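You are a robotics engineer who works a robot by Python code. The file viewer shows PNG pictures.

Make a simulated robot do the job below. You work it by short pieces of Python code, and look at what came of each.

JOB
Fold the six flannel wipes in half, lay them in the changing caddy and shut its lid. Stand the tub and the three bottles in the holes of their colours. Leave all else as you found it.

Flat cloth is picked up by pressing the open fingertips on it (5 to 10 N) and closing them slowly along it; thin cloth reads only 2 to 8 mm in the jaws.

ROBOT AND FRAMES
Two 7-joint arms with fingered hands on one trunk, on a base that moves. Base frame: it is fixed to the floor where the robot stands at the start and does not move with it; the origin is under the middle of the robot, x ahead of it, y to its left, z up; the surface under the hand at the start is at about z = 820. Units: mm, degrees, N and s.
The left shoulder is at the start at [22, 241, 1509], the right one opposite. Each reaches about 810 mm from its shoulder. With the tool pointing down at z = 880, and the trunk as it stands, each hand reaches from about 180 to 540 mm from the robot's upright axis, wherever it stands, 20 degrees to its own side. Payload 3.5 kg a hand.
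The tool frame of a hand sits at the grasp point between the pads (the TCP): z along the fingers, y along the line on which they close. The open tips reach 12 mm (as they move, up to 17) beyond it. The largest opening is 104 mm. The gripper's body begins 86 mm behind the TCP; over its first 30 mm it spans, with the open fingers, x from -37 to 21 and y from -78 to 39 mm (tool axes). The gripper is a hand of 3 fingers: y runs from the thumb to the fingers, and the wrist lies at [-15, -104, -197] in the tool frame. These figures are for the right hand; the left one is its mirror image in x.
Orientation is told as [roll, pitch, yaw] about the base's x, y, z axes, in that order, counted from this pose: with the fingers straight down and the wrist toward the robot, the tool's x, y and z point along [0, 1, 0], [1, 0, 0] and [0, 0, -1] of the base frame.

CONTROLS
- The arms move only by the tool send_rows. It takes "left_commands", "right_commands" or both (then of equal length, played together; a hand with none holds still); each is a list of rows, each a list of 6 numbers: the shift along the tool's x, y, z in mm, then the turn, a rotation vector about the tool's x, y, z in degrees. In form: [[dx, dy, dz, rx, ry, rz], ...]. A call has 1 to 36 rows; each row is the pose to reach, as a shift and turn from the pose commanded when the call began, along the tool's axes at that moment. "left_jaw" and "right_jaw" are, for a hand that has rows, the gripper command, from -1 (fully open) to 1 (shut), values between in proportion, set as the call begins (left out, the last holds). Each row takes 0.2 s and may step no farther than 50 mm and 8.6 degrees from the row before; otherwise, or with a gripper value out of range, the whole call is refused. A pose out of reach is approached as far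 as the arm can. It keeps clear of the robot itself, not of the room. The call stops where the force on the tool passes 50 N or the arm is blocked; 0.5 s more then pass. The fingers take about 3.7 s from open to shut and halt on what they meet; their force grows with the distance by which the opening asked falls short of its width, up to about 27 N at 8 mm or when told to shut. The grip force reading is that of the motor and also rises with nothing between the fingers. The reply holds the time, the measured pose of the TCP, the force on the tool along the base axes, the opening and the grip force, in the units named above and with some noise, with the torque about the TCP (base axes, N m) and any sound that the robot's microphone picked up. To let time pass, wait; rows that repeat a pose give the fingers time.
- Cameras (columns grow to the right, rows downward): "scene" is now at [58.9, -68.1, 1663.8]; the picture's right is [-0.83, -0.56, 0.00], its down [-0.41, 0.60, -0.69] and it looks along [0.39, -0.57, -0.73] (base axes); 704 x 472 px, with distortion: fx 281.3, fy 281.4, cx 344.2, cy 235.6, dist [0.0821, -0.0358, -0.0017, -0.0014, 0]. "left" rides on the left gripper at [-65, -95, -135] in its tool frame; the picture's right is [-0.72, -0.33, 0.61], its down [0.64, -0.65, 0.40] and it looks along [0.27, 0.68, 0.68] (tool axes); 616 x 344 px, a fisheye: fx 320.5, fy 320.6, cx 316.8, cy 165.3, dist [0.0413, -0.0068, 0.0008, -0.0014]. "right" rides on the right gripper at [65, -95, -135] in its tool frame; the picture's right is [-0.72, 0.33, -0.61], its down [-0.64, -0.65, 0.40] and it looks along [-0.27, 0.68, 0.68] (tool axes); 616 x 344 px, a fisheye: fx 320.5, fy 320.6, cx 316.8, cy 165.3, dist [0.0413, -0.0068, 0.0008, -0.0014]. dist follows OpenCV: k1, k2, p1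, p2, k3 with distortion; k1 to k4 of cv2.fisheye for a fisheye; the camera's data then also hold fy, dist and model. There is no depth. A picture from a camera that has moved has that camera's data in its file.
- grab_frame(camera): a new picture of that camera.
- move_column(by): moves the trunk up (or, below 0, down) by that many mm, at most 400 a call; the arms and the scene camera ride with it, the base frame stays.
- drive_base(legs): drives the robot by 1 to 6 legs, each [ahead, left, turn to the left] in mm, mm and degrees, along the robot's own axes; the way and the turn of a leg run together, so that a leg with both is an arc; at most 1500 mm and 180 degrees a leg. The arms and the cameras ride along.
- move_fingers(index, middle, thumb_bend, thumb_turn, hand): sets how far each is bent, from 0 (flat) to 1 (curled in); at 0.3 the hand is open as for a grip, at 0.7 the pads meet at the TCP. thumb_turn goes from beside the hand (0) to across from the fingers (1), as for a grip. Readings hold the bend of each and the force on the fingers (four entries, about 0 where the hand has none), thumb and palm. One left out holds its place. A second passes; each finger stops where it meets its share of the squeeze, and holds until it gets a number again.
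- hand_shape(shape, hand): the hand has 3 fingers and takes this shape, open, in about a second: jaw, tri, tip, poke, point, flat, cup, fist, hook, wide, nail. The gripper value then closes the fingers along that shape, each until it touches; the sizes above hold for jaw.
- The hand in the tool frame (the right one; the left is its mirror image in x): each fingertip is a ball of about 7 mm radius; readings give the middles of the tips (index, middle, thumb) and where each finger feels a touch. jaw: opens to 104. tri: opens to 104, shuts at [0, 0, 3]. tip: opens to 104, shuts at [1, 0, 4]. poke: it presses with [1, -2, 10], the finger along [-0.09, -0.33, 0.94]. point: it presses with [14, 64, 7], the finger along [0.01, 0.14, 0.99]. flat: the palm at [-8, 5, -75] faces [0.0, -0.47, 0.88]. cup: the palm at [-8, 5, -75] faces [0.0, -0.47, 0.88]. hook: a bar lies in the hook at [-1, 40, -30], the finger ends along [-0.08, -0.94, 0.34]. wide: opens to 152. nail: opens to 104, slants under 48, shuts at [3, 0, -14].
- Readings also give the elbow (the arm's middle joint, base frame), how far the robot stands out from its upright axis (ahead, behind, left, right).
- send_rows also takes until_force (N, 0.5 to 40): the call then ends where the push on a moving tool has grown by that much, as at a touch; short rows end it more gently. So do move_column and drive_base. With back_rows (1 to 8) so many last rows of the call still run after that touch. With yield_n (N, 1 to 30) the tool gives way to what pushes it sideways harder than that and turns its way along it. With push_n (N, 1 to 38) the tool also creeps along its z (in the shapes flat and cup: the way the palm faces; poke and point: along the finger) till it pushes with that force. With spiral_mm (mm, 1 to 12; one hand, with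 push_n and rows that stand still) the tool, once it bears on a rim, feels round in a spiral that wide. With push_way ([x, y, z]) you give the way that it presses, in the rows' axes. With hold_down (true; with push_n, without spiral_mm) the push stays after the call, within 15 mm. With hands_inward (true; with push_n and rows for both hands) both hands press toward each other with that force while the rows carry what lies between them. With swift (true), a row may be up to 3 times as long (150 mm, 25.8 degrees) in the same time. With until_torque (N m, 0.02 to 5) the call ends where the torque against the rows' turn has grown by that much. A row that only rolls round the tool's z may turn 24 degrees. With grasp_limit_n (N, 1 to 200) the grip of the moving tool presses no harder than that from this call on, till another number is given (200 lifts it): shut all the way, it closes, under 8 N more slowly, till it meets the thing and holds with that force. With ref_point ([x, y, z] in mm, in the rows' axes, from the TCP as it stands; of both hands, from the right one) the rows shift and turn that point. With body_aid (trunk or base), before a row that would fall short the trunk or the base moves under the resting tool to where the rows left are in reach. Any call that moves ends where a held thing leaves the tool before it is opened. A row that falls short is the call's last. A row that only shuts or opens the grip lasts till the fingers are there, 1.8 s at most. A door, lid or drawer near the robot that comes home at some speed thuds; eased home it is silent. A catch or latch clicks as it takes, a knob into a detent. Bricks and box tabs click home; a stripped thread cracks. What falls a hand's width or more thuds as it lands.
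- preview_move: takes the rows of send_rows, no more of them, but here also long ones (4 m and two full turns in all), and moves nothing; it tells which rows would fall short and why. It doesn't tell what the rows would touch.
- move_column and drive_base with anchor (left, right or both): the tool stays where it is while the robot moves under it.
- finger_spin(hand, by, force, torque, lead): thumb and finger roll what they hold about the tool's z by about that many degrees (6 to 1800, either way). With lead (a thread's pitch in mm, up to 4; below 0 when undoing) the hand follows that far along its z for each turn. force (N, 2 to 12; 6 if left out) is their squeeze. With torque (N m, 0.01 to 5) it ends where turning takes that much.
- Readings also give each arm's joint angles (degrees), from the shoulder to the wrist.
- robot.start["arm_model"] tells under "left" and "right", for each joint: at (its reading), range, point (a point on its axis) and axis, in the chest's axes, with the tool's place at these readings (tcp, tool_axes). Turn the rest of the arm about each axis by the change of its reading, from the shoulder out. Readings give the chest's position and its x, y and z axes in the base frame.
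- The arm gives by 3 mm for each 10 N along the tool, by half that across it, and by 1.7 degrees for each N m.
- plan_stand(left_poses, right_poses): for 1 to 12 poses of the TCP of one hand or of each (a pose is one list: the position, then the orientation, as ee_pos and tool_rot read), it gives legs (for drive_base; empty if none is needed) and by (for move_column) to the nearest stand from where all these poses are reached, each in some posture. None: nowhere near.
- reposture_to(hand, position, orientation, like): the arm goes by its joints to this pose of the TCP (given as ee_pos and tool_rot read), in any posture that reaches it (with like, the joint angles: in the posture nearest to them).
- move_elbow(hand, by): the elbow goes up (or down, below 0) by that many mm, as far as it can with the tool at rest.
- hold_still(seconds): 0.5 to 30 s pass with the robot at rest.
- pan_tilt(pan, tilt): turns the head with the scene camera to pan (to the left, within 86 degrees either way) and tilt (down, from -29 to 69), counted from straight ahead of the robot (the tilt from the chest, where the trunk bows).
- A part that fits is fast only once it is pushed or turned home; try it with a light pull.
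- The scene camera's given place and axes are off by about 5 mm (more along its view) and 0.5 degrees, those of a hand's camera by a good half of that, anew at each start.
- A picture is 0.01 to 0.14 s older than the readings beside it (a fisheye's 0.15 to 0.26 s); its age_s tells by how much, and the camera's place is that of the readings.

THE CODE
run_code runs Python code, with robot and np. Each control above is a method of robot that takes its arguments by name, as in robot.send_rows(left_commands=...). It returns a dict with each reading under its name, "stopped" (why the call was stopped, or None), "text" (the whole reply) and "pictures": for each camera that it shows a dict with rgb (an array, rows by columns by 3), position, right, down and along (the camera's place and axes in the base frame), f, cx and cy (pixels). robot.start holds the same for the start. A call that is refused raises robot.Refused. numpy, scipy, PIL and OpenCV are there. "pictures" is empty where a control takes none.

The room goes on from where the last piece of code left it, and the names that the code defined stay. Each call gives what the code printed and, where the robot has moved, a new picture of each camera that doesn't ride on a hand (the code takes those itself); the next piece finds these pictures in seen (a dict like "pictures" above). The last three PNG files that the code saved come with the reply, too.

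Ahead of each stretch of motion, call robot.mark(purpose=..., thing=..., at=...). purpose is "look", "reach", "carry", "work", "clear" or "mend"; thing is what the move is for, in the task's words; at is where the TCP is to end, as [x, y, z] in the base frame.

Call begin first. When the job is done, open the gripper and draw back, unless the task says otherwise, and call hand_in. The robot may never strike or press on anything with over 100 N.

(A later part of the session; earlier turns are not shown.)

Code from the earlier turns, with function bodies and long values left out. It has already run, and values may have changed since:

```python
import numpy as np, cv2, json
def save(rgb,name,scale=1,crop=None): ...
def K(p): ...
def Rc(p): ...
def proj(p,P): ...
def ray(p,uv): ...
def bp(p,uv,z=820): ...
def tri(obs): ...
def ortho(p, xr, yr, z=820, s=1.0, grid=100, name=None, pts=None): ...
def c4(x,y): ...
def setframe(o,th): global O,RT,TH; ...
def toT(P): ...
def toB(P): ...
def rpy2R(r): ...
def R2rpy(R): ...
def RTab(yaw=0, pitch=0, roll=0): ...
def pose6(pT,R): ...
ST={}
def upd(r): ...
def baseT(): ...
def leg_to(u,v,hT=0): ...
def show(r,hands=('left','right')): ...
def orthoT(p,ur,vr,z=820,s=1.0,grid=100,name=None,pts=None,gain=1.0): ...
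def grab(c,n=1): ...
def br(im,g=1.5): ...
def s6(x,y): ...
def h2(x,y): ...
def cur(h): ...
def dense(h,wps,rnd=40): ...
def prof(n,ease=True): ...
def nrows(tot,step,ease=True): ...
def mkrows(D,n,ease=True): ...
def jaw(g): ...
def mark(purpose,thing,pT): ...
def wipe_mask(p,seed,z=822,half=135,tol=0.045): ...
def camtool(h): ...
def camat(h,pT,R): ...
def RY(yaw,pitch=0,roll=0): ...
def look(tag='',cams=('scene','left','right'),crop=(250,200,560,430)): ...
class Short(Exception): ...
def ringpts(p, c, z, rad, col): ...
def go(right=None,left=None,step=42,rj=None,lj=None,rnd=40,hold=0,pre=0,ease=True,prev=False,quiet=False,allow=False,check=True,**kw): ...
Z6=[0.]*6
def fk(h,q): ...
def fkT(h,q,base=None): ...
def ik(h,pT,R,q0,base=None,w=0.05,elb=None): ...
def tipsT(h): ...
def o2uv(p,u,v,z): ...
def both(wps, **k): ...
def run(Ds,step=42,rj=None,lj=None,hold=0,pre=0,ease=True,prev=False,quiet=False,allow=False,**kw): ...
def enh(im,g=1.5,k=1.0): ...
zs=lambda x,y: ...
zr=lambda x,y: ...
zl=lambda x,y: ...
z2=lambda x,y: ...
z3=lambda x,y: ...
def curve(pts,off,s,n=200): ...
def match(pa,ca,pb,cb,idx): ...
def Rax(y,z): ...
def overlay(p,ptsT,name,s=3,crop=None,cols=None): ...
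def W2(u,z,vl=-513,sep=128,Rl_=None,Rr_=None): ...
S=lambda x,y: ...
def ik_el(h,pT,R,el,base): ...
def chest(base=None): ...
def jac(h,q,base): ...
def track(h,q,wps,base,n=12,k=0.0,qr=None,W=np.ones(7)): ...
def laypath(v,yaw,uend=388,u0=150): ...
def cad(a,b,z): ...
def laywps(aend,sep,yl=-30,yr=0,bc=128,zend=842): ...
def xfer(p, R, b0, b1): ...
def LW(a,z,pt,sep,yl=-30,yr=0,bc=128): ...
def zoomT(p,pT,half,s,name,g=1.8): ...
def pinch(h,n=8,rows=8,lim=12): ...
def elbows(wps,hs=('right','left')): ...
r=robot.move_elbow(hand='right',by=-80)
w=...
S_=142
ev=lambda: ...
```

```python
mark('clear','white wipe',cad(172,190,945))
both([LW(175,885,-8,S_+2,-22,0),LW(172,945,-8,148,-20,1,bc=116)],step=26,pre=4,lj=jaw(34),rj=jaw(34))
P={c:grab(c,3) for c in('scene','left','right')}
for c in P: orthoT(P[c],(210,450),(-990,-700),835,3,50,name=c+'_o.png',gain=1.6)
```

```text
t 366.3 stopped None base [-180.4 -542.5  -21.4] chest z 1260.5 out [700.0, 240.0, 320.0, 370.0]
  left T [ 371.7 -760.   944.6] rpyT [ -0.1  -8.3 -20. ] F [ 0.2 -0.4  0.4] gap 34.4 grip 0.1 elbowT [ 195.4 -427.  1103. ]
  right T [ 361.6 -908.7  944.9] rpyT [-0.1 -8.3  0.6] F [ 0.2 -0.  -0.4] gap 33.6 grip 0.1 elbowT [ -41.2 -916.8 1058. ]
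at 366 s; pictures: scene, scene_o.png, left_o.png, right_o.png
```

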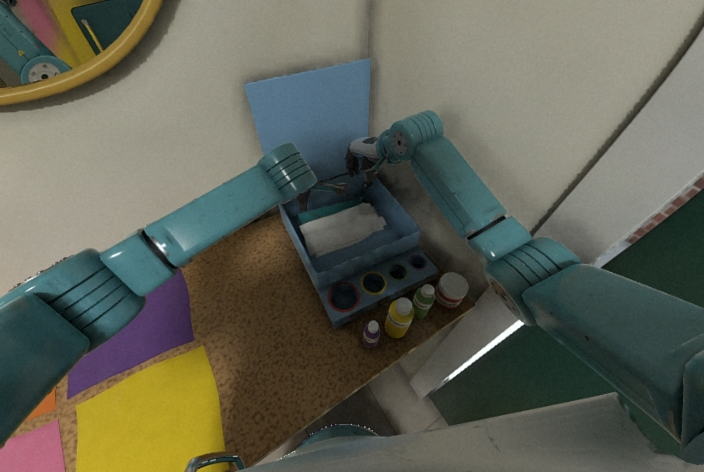

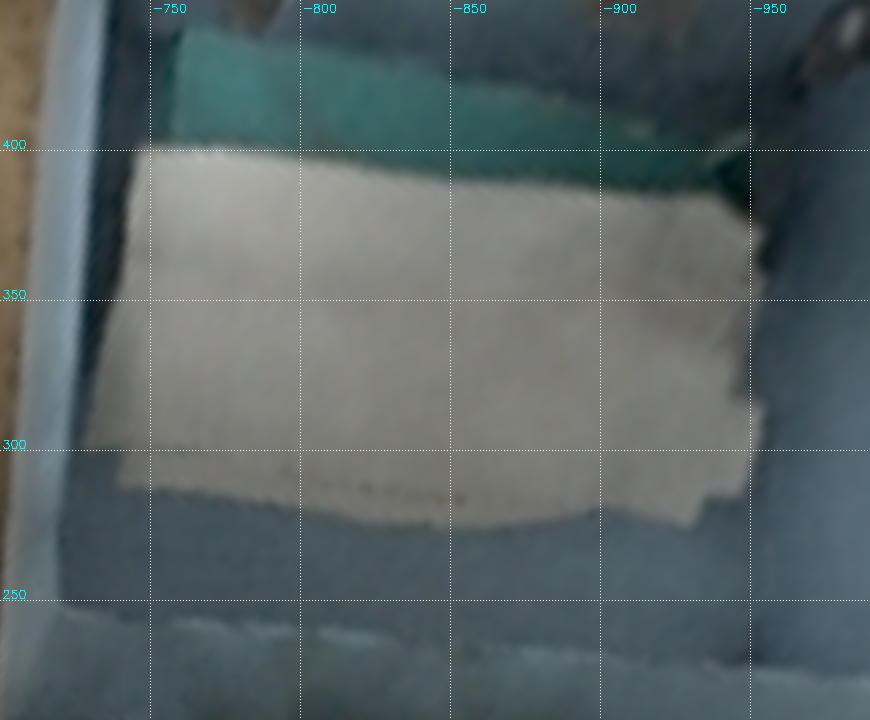

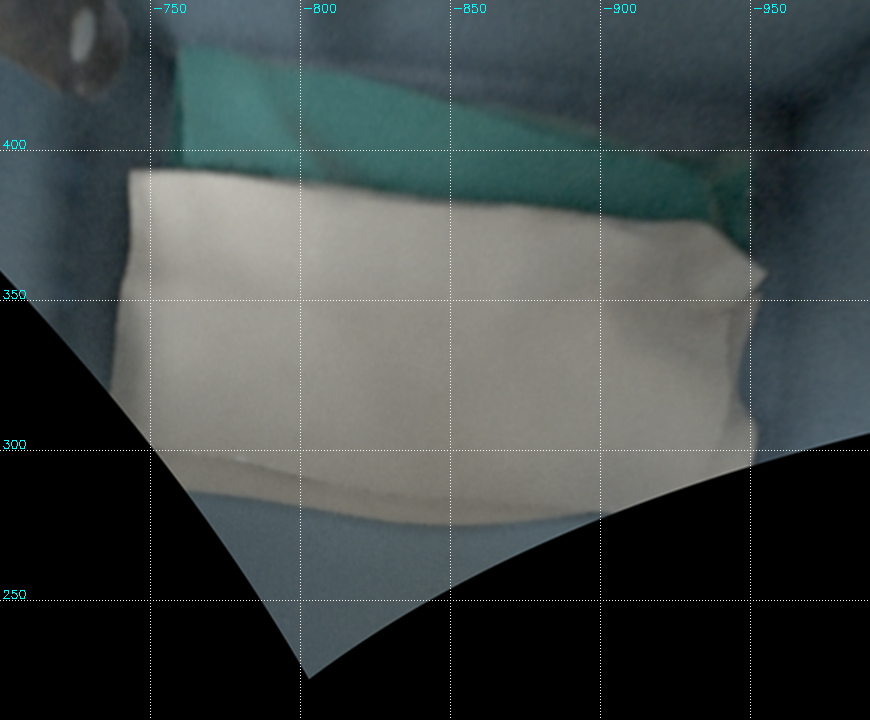

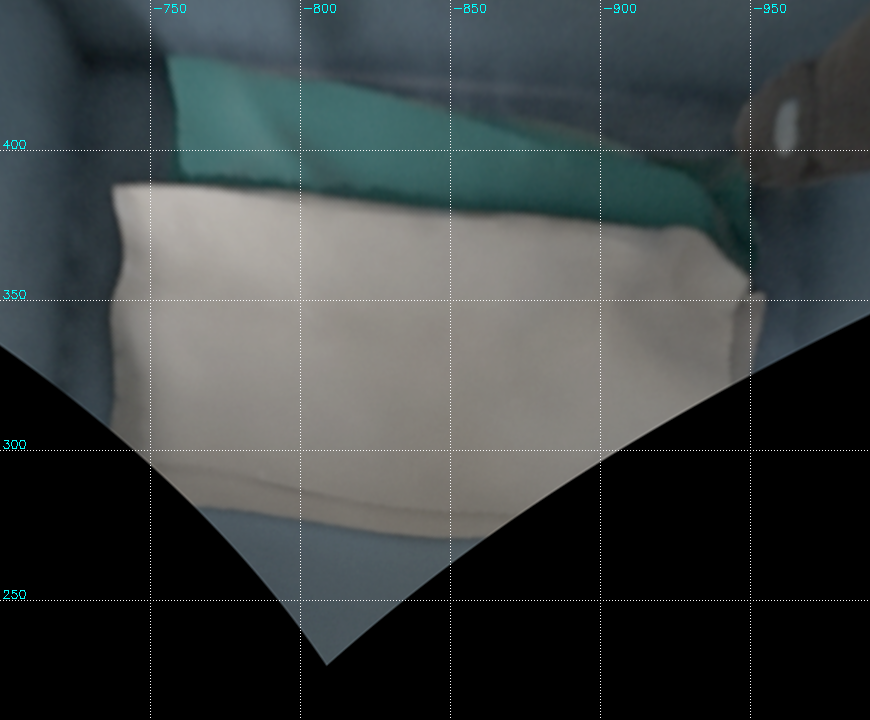

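```python
mark('reach','purple wipe',[354,-426,835])
r=robot.drive_base(legs=[leg_to(-182,-230,-21.4)]);show(r)
Ps=grab('scene',3)
orthoT(Ps,(-20,500),(-520,120),822,1.6,50,name='s_o.png',gain=1.3)
```

```text
t 368.9 stopped None base [-187.5 -226.9  -21.4] chest z 1260.5 out [700.0, 240.0, 310.0, 370.0]
  left T [ 371.  -448.1  944.6] rpyT [ -0.1  -8.3 -19.9] F [ 0.  -0.1  0.5] gap 34.4 grip 0.1 elbowT [ 193.9 -116.1 1103. ]
  right T [ 361.2 -596.5  944.9] rpyT [-0.  -8.2  0.7] F [ 0.3 -0.1 -0.1] gap 33.6 grip 0.1 elbowT [ -41.8 -605.6 1058. ]
at 369 s; pictures: scene, s_o.png
```

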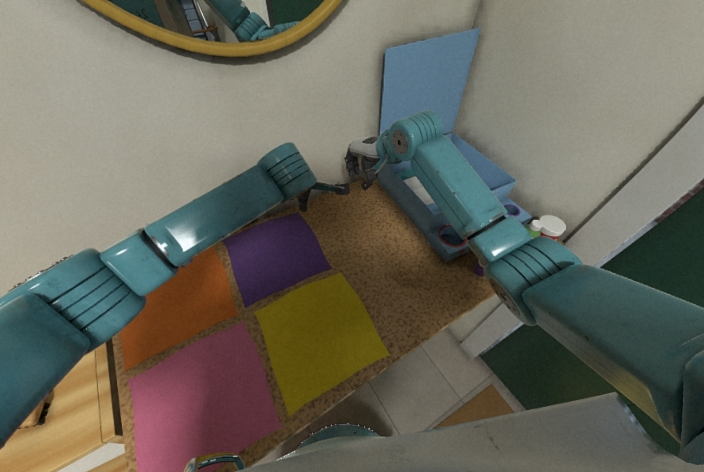

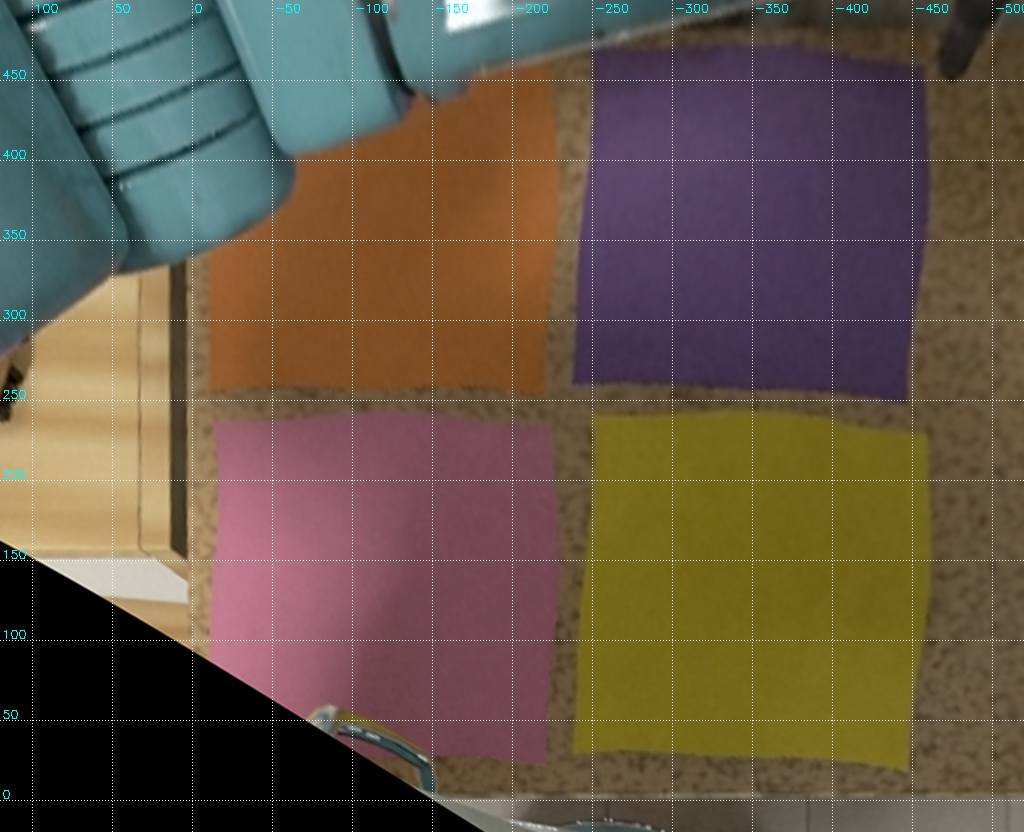

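```python
def pickposes(c,rot,z,sep=148,yl=-15,yr=4):
    d=np.array([-np.sin(np.radians(rot)),np.cos(np.radians(rot))])*sep/2
    return (np.r_[np.array(c)+d,z],RY(yl+rot,0),np.r_[np.array(c)-d,z],RY(yr+rot,0))
def edges(p,c,rot,z=822):
    # near and far edge along lines parallel to the wipe's own axis
    out={};t=np.radians(rot);e1=np.array([np.cos(t),np.sin(t)]);e2=np.array([-np.sin(t),np.cos(t)])
    im=cv2.GaussianBlur(p['rgb'].astype(np.float32),(0,0),0.8)+3;ch=im/im.sum(2,keepdims=True)
    def samp(A):
        uv=proj(p,np.array([toB(np.r_[q,z]) for q in A]));ok=(uv[:,0]>1)&(uv[:,0]<im.shape[1]-2)&(uv[:,1]>1)&(uv[:,1]<im.shape[0]-2)
        return cv2.remap(ch,uv[None,:,0].astype(np.float32),uv[None,:,1].astype(np.float32),cv2.INTER_LINEAR)[0],ok
    for name,ax,ox in(('u',e1,e2),('v',e2,e1)):
        for off in((-40,0,40) if name=='u' else(-50,)):
            res=[]
            for sg in(-1,1):
                s=np.arange(92,119,0.5)*sg;vals=[];oks=True
                for o in(-6,-3,0,3,6):
                    v,ok=samp(np.array(c)+s[:,None]*ax+(off+o)*ox);vals.append(v);oks&=ok.all()
                v=np.mean(vals,0);d=np.linalg.norm(v-v[:6].mean(0),axis=1);k=np.argmax(d>0.5*np.percentile(d,85))
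                res.append(float(s[k]) if oks else None)
            out[(name,off)]=res
    return out
c=np.array([352,-352.]);rot=-3
w=pickposes(c,rot,885)
both([(w[0]+[6,-40,35],w[1],w[2]+[6,-40,35],w[3]),w],step=40)
P={k:grab(k,3) for k in('left','right')}
for k in P: print(k,edges(P[k],c,rot));orthoT(P[k],(220,490),(-490,-210),822,2.5,50,name=k+'_o.png',gain=1.3)
```

```text
t 370.8 stopped None base [-187.4 -226.6  -21.4] chest z 1261.2 out [630.0, 240.0, 460.0, 310.0]
  left T [ 355.7 -277.4  884.8] rpyT [  0.2  -0.1 -18.1] F [-0.5 -0.8  1.1] gap 34.4 grip 0.0 elbowT [ 184.1   38.1 1077. ]
  right T [ 348.1 -425.1  884.9] rpyT [-0.2 -0.2  0.9] F [0.2 0.3 0.5] gap 33.6 grip 0.1 elbowT [ -18.2 -534.2 1047. ]
left {('u', -40): [None, 110.5], ('u', 0): [-100.5, 111.5], ('u', 40): [-99.0, 108.5], ('v', -50): [-101.5, None]}
right {('u', -40): [None, 108.5], ('u', 0): [-104.0, 109.5], ('u', 40): [None, 106.0], ('v', -50): [None, None]}
at 371 s; pictures: scene, left_o.png, right_o.png
```

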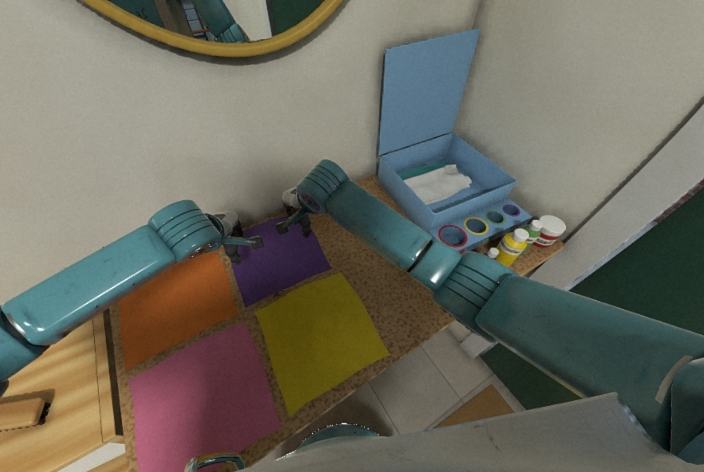

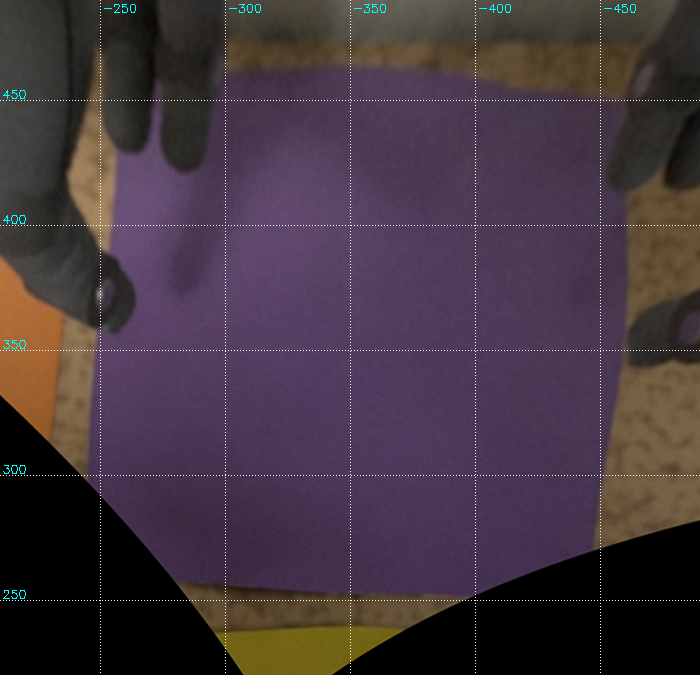

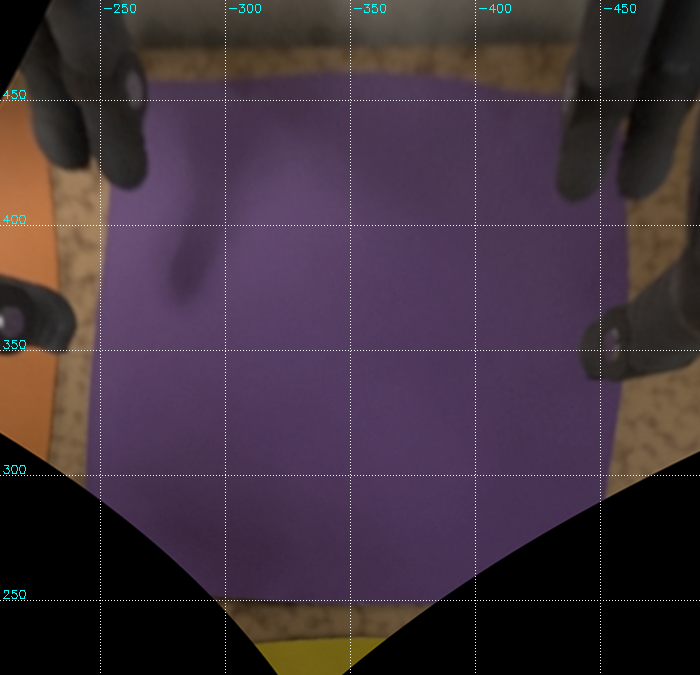

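```python
def take(name,c,rot):
    both([pickposes(c,rot,834.5)],step=24)
    mark('work',name,np.r_[c,965]+[0,-74,0])
    return pinch(('left','right'))
c=np.array([355,-353.])
ok=take('purple wipe',c,rot)
if ok:
    a=pickposes(c,rot,872,146);b=pickposes(c+[-12,-4],rot,925,145)
    both([a,(b[0],RY(-19,-3),b[2],RY(1,-3))],step=24)
P=look(crop=(170,160,370,350))
```

```text
t 372.1 stopped None base [-187.4 -226.6  -21.4] chest z 1261.2 out [640.0, 240.0, 440.0, 300.0]
  left T [ 359.  -279.7  834.5] rpyT [ -0.2   0.1 -18.1] F [-0.4 -0.3  1.6] gap 34.4 grip 0.0 elbowT [ 171.9   30.1 1060. ]
  right T [ 351.  -426.8  834.6] rpyT [0.  0.3 0.9] F [ 0.  -0.4  0.4] gap 33.6 grip 0.1 elbowT [ -20.9 -522.5 1042. ]
pressed at [832.1, 832.2] [8.9, 7.8] tries 1 [[0.0, 0.0, 0.0, 0.0, 0.0, 0.1], [0.0, 0.1, 0.1, 0.0, 0.0, 0.0]]
t 377.1 stopped None base [-187.4 -226.6  -21.4] chest z 1261.2 out [620.0, 240.0, 440.0, 300.0]
  left T [ 359.6 -281.   831.4] rpyT [ -0.4  -0.2 -18.2] F [ 0.4 -1.3  7.6] gap 0.0 grip 12.5 elbowT [ 170.3   28.5 1058. ]
  right T [ 352.6 -425.3  831.6] rpyT [ 0.2 -0.3  1.1] F [0.6 2.6 8.2] gap 4.3 grip 11.8 elbowT [ -20.2 -521.2 1042. ]
  > left_mean force: [-0.22, -1.05, 7.3]
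  > right_mean force: [1.18, 1.8, 8.07]
  tips [[-6.9, -2.2, 1.9], [11.4, -3.2, 3.2], [0.3, -10.8, 2.2]] margin 7.6 [0.0, 0.0, 0.1, 0.0, 0.0, 0.0]
  tips [[6.8, 11.2, 2.3], [-11.3, 5.2, 2.5], [1.7, -2.7, 0.4]] margin 7.9 [0.0, 0.0, 0.0, 0.1, 0.0, 0.1]
t 378.5 stopped stopped in row 4 (left hand): the held thing left the tool; the commanded pose is now the measured one base [-187.4 -226.6  -21.4] chest z 1261.1 out [620.0, 240.0, 450.0, 310.0]
  left T [ 355.7 -280.3  881.3] rpyT [  0.1  -0.6 -17.9] F [-0.3  0.1  0.8] gap 0.1 grip 2.8 elbowT [ 179.9   34.7 1070. ]
  right T [ 346.3 -428.7  880.7] rpyT [-0.2 -0.3  0.9] F [0.2 0.2 0.1] gap 2.2 grip 0.0 elbowT [ -22.3 -534.4 1044. ]
time: 378.5
left_ee_pos: [666.9, -630.3, 881.3]
left_tool_rot: [0.1, -0.6, -35.4]
left_wrist_force: [-0.2, 0.2, 0.8]
left_moment: [0.03, 0.04, -0.02]
left_finger_gap: 0.1
left_grip_force: 2.8
left_shape: jaw
left_bend: [0.71, 0.72, 0.67, 1.0]
left_finger forces: [0.0, 0.0, 0.1, 0.0, 0.0, 0.1]
left_fingertips: [[-5.6, 0.7, 3.0], [11.0, 0.2, 1.8], [0.4, -7.8, 1.1]]
left_joint angles: [47.6, 31.9, -61.9, 100.5, 18.6, -76.7, 62.6]
left_elbow: [594.0, -277.0, 1070.0]
right_ee_pos: [613.4, -769.0, 880
Traceback (most recent call last):
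  File "code123", line 9, in <module>
    both([a,(b[0],RY(-19,-3),b[2],RY(1,-3))],step=24)
    ~~~~^^^^^^^^^^^^^^^^^^^^^^^^^^^^^^^^^^^^^^^^^^^^^
  File "code47", line 15, in both
    return run(Ds,**k)
  File "code47", line 28, in run
    print(r['text'][:500]); raise Short('move ended short')
                            ^^^^^^^^^^^^^^^^^^^^^^^^^^^^^^^
Short: move ended short
at 379 s; pictures: scene
```

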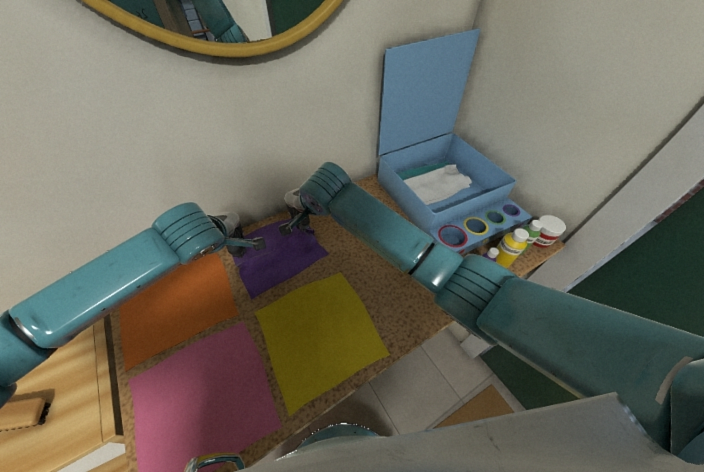

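```python
P=look(crop=(200,180,360,330));print(ST['left_fingertips'],ST['right_fingertips'],ST['left_grip_force'],ST['right_grip_force'])
orthoT(P['left'],(220,490),(-490,-210),824,2.5,50,name='l_o.png',gain=1.4)
```

```text
[[-5.6, 0.7, 3.0], [11.0, 0.2, 1.8], [0.4, -7.8, 1.1]] [[5.2, 8.6, 3.1], [-11.5, 1.9, 2.5], [1.1, 0.3, 0.2]] 2.8 0.0
at 379 s; pictures: left.png, right.png, l_o.png
```

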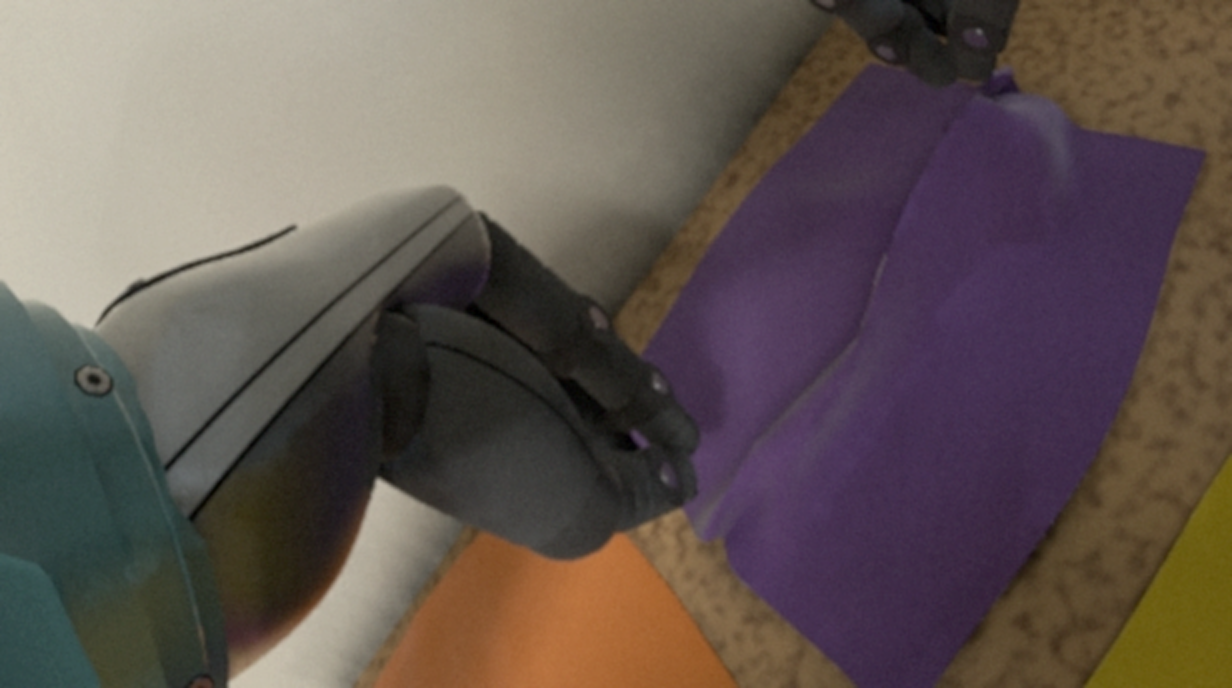

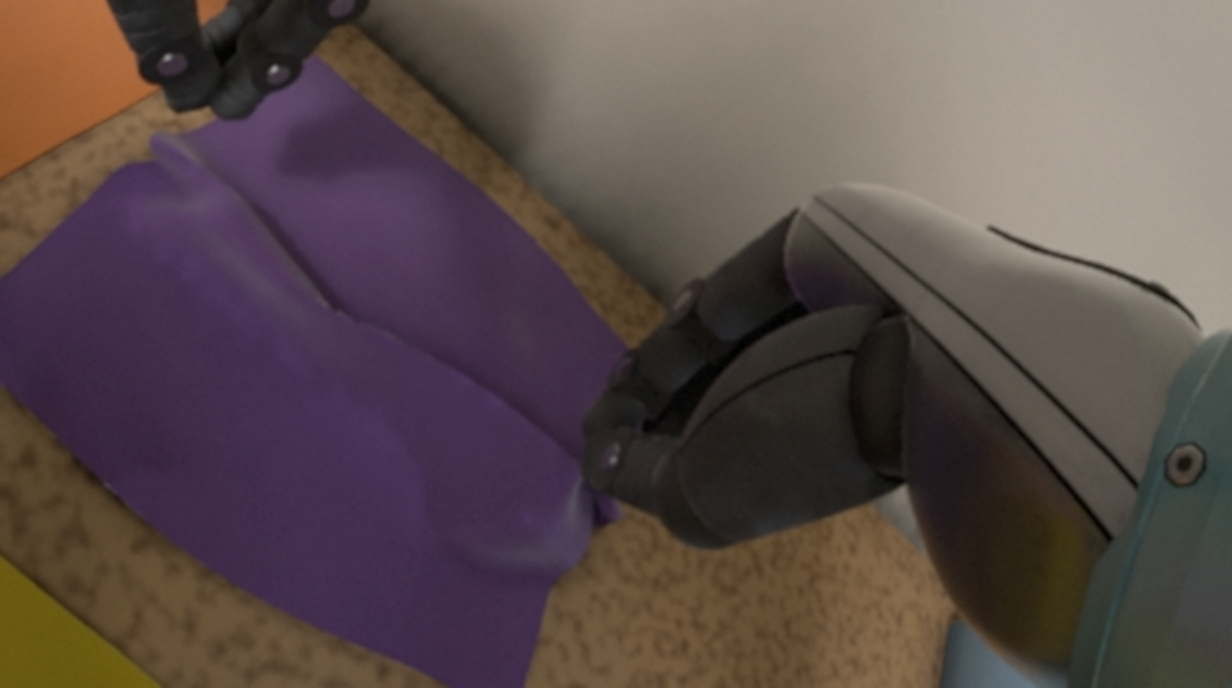

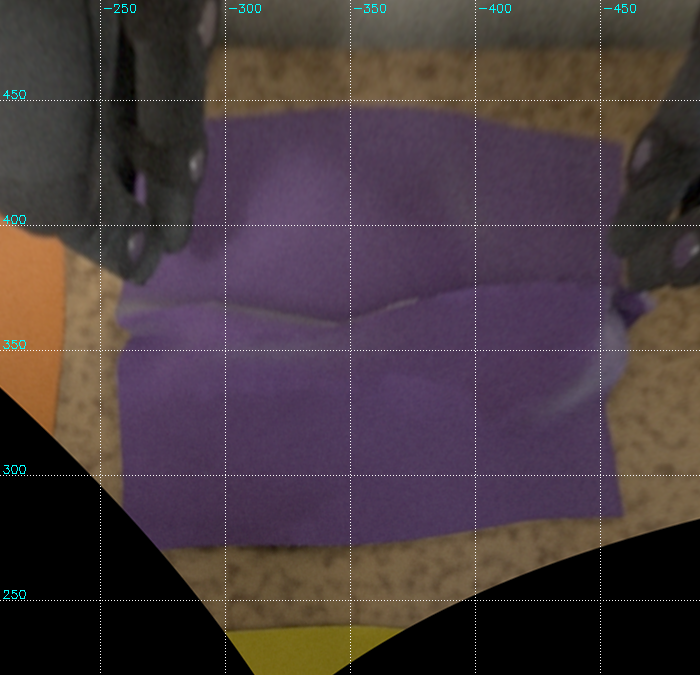

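```python
def pinch2(n=7,inward=2.5,lim=12,rows=8):
    hs=['left','right']
    for k in range(4):
        r=robot.send_rows(**{x+'_commands':[Z6]*(5 if k==0 else 2) for x in hs},push_n=n);upd(r)
        f=[ST[x+'_wrist_force'][2] for x in hs]
        if 'out of reach' in r['text']: raise Short('press out of reach')
        if min(f)>n-1.5: break
    else: raise Short('no press '+str(f))
    print('pressed at',[cur(x)[0] for x in hs],f,'tries',k+1)
    d=cur('right')[0]-cur('left')[0];d[2]=0;d/=np.linalg.norm(d);a={}
    for x,sg in(('left',1),('right',-1)):
        t=cur(x)[1].T@(RT@(sg*d*inward));t[2]=0
        a[x+'_commands']=[[float(q) for q in t*min(1,(i+1)/4)]+[0,0,0] for i in range(rows)];a[x+'_jaw']=1
    r=robot.send_rows(**a,push_n=n,grasp_limit_n=lim);show(r,hs);ok=True
    for x in hs:
        t=ST[x+'_fingertips'];m=min(t[0][1],t[1][1])-t[2][1];print('  tips',t,'margin',round(m,1));ok&=m>3
    return ok
def lift2(z,less=3,dc=(0,0),pt=0):
    (pl,Rl),(pr,Rr)=cur('left'),cur('right');d=pr-pl;d[2]=0;d/=np.linalg.norm(d)
    yl,yr=R2rpy(RT.T@Rl)[2],R2rpy(RT.T@Rr)[2];a=pl+d*less/2;b=pr-d*less/2
    return [(np.r_[a[:2],842],RY(yl,0),np.r_[b[:2],842],RY(yr,0)),(np.r_[a[:2]+dc,z],RY(yl,pt),np.r_[b[:2]+dc,z],RY(yr,pt))]
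mark('mend','purple wipe',[356,-425,832])
both([(np.array([354.5,-284,836]),RY(-15,0),np.array([356,-425,836]),RY(4,0))],step=14,lj=jaw(26),rj=jaw(28),pre=3)
ok=pinch2()
P=look(crop=(200,180,360,330))
```

```text
t 381.6 stopped None base [-187.4 -226.6  -21.4] chest z 1261.2 out [640.0, 240.0, 440.0, 300.0]
  left T [ 354.3 -284.3  835.8] rpyT [  0.1  -0.1 -15.1] F [0.3 0.5 1. ] gap 23.9 grip 0.0 elbowT [ 167.3   21.3 1053. ]
  right T [ 355.6 -425.4  836. ] rpyT [-0.2 -0.1  3.8] F [0.4 0.2 0.3] gap 26.0 grip 0.0 elbowT [ -16.7 -522.2 1045. ]
pressed at [array([ 354.4, -284.2,  832.3]), array([ 355.9, -425.1,  832.4])] [7.4, 6.8] tries 1
t 386.3 stopped None base [-187.4 -226.6  -21.4] chest z 1261.2 out [620.0, 240.0, 430.0, 300.0]
  left T [ 354.5 -285.5  831.6] rpyT [  0.3  -0.2 -15.1] F [0.3 0.8 4.8] gap 1.5 grip 12.3 elbowT [ 166.    18.8 1051. ]
  right T [ 357.1 -421.9  831.6] rpyT [-0.1 -0.2  3.9] F [ 0.9 -1.   8.1] gap 0.6 grip 12.4 elbowT [ -15.7 -518.7 1046. ]
  > left_mean force: [-0.21, 2.62, 6.95]
  > right_mean force: [0.86, -1.48, 7.18]
  tips [[-5.8, 4.5, 2.6], [10.9, 1.0, 3.2], [-0.3, -9.7, 1.8]] margin 10.7
  tips [[1.9, 1.1, 3.2], [-10.3, -0.4, 2.2], [-1.2, -12.2, 3.0]] margin 11.8
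at 386 s; pictures: scene, s.png, left.png, right.png
```

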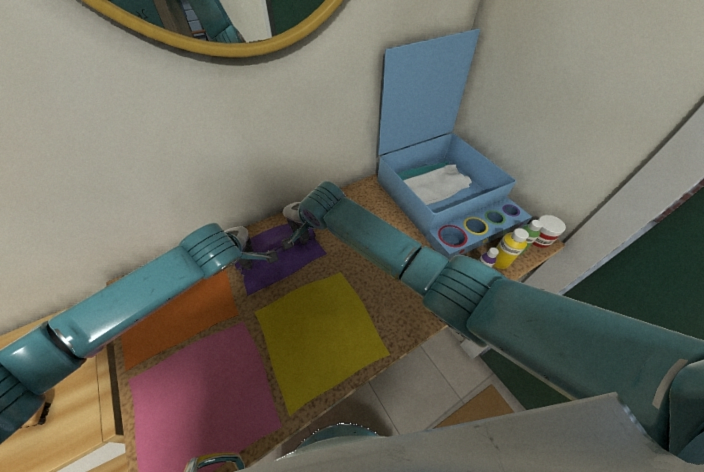

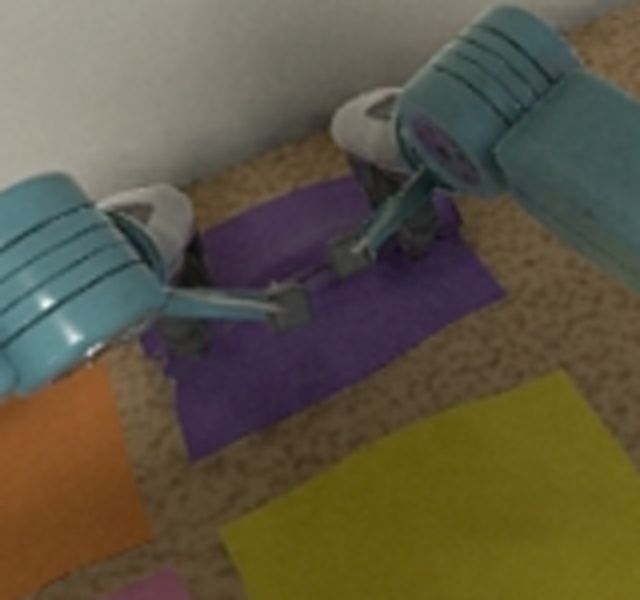

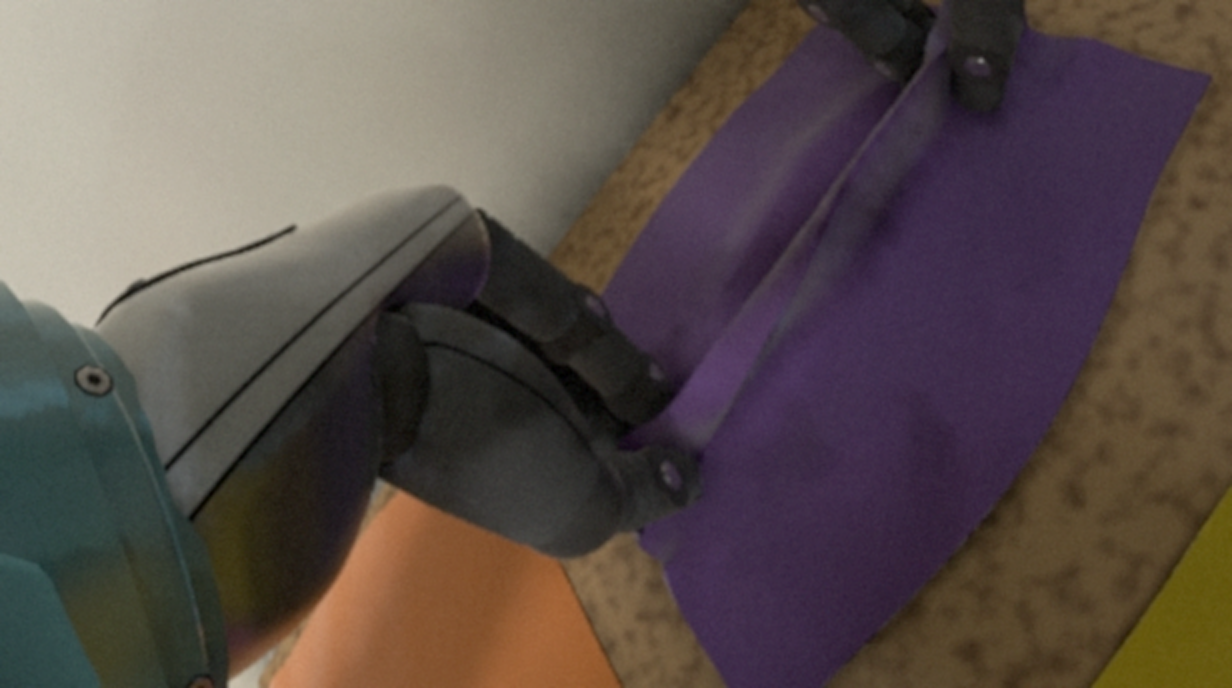

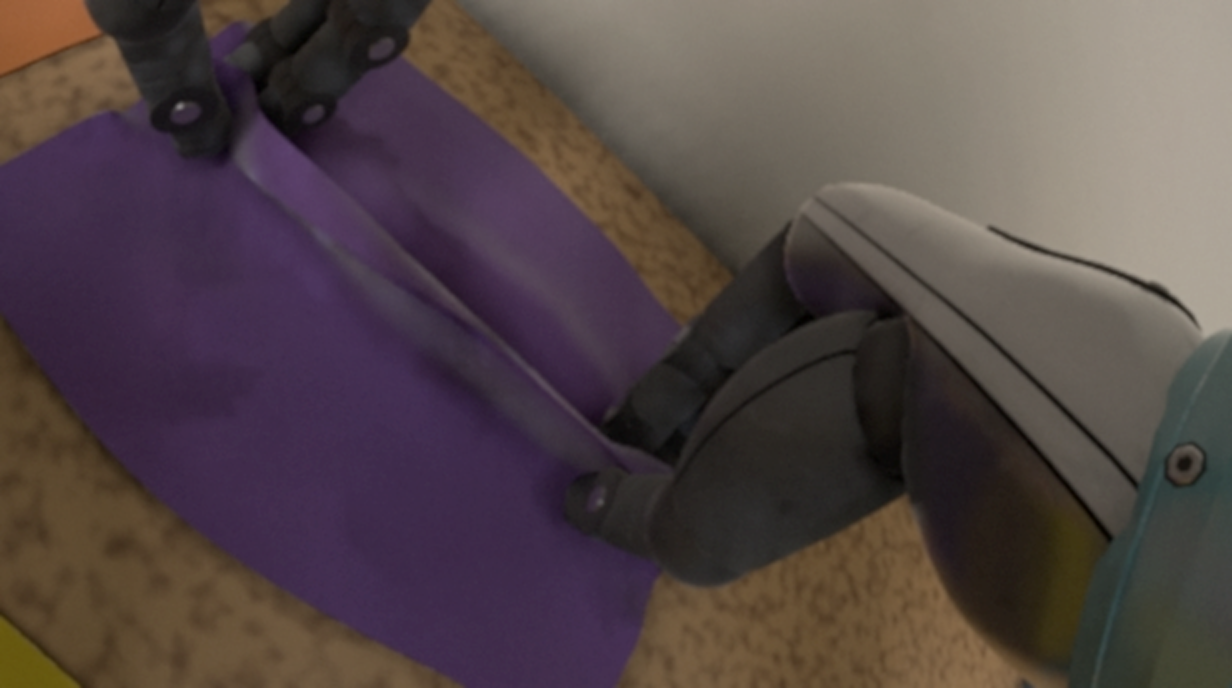

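```python
mark('work','purple wipe',[335,-430,950])
both(lift2(950,2,(-20,-8),-5),step=22,rnd=8)
P=look(crop=(200,160,360,310));print(ST['left_fingertips'],ST['right_fingertips'])
```

```text
t 388.5 stopped None base [-187.4 -226.6  -21.4] chest z 1261.2 out [600.0, 240.0, 440.0, 320.0]
  left T [ 335.3 -294.5  947.5] rpyT [ -0.1  -4.7 -15.2] F [ 0.  -0.4  0.5] gap 0.8 grip 12.0 elbowT [ 185.7   22.9 1076. ]
  right T [ 336.1 -429.3  945.3] rpyT [ 0.  -4.6  3.8] F [ 0.2  0.1 -0.5] gap 0.3 grip 12.1 elbowT [ -25.6 -563.8 1051. ]
[[-6.3, 4.4, 1.9], [11.1, 0.7, 3.8], [0.7, -9.3, 1.5]] [[1.9, 1.1, 3.2], [-10.1, -0.9, 2.7], [-1.2, -12.2, 3.0]]
at 389 s; pictures: scene, s.png, left.png, right.png
```

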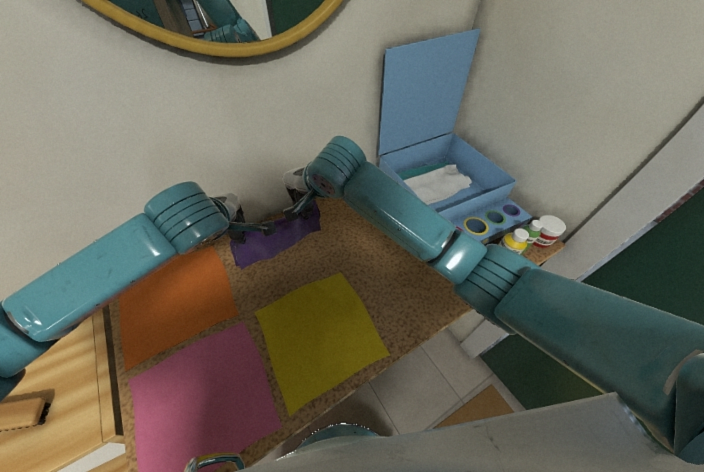

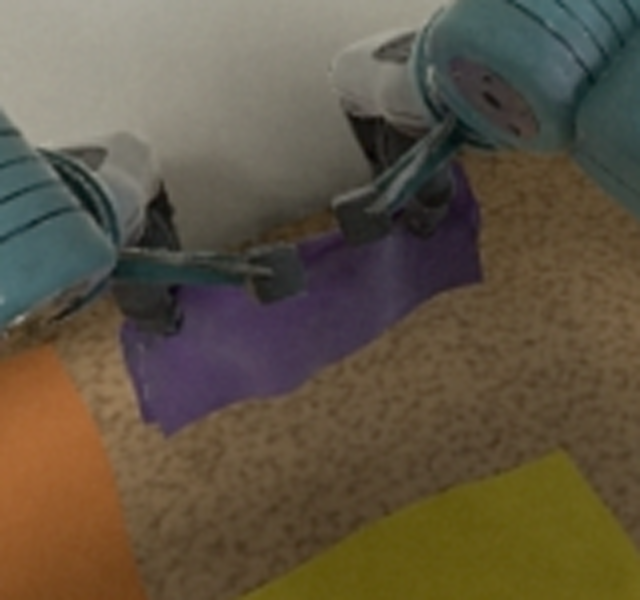

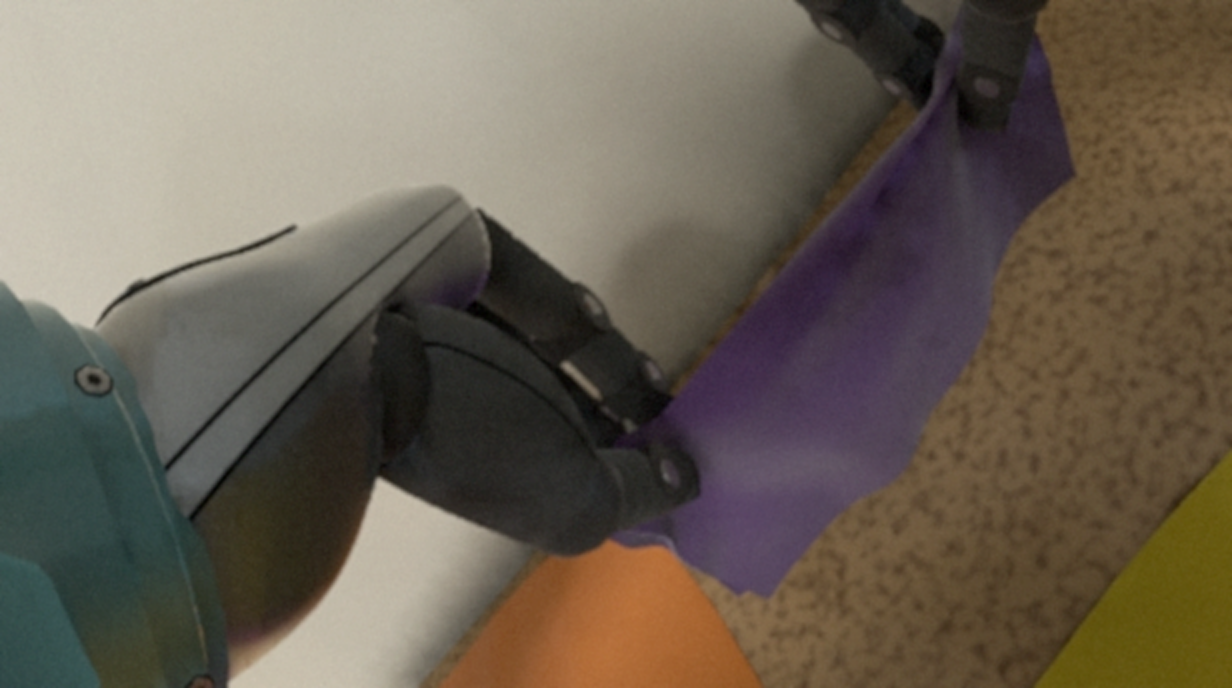

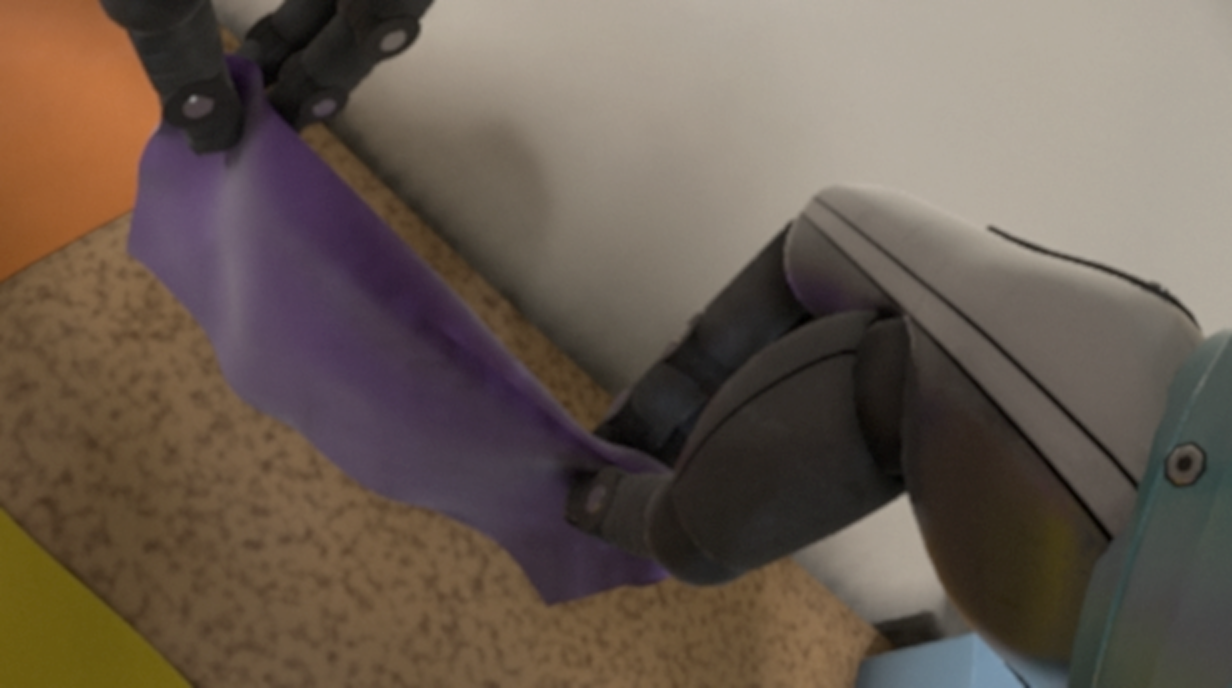

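```python
BC=[-181,-540,-21.4,1260]
def sepnow(): return float(np.linalg.norm((cur('left')[0]-cur('right')[0])[:2]))
def carry(name,S_,yl,z=958,via=None):
    b0=list(baseT())+[1260];w=LW(-38,z,-13,S_,yl,0,bc=126)
    pl,Rl=xfer(w[0],w[1],b0,BC);pr,Rr=xfer(w[2],w[3],b0,BC)
    mark('carry',name,w[2])
    both(([via] if via else [])+[(pl,Rl,pr,Rr)],step=36)
    assert min(ST['left_grip_force'],ST['right_grip_force'])>9
    r=robot.move_elbow(hand='right',by=-250);show(r,['right'])
    el=xfer(toT(ST['right_elbow']),np.eye(3),BC,b0)[0];print('elbow at the caddy',el,ST['right_joint angles']);assert el[1]>-900
S_=134.5
carry('purple wipe',S_,-24)
r=robot.drive_base(legs=[leg_to(*BC[:3])]);show(r)
P=look(crop=(230,130,470,340))
```

```text
t 391.3 stopped None base [-187.4 -226.6  -21.4] chest z 1261.6 out [480.0, 240.0, 300.0, 540.0]
  left T [ 154.1 -450.7  958.3] rpyT [ -0.3 -13.  -23.6] F [ 0.2  0.5 -0.1] gap 0.7 grip 11.5 elbowT [ 133.8 -131.9 1045. ]
  right T [ 145.8 -585.5  956.7] rpyT [  0.3 -13.3   0.3] F [-0.1  0.1 -0.7] gap 0.3 grip 12.4 elbowT [-256.2 -700.5 1064. ]
t 393.1 stopped None base [-187.4 -226.6  -21.4] chest z 1261.7 out [480.0, 240.0, 300.0, 330.0]
  right T [ 146.  -585.5  956.9] rpyT [  0.3 -13.3   0.3] F [-0.1 -0.1 -0.6] gap 0.3 grip 12.3 elbowT [-199.8 -497.1  959. ]
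elbow at the caddy [-193.4 -810.4  959. ] [5.8, 2.1, 7.8, 131.1, 23.9, -85.8, -20.1]
t 395.5 stopped None base [-183.3 -543.3  -20.5] chest z 1261.6 out [480.0, 240.0, 300.0, 330.0]
  left T [ 163.1 -759.2  958.6] rpyT [ -0.3 -12.9 -22.9] F [-0.2 -0.2  0.5] gap 0.7 grip 12.2 elbowT [ 138.9 -440.6 1046. ]
  right T [ 156.2 -893.7  956.9] rpyT [  0.3 -13.2   1. ] F [ 0.1  0.1 -0.6] gap 0.3 grip 12.3 elbowT [-191.3 -810.   959. ]
at 396 s; pictures: scene, s.png, left.png, right.png
```

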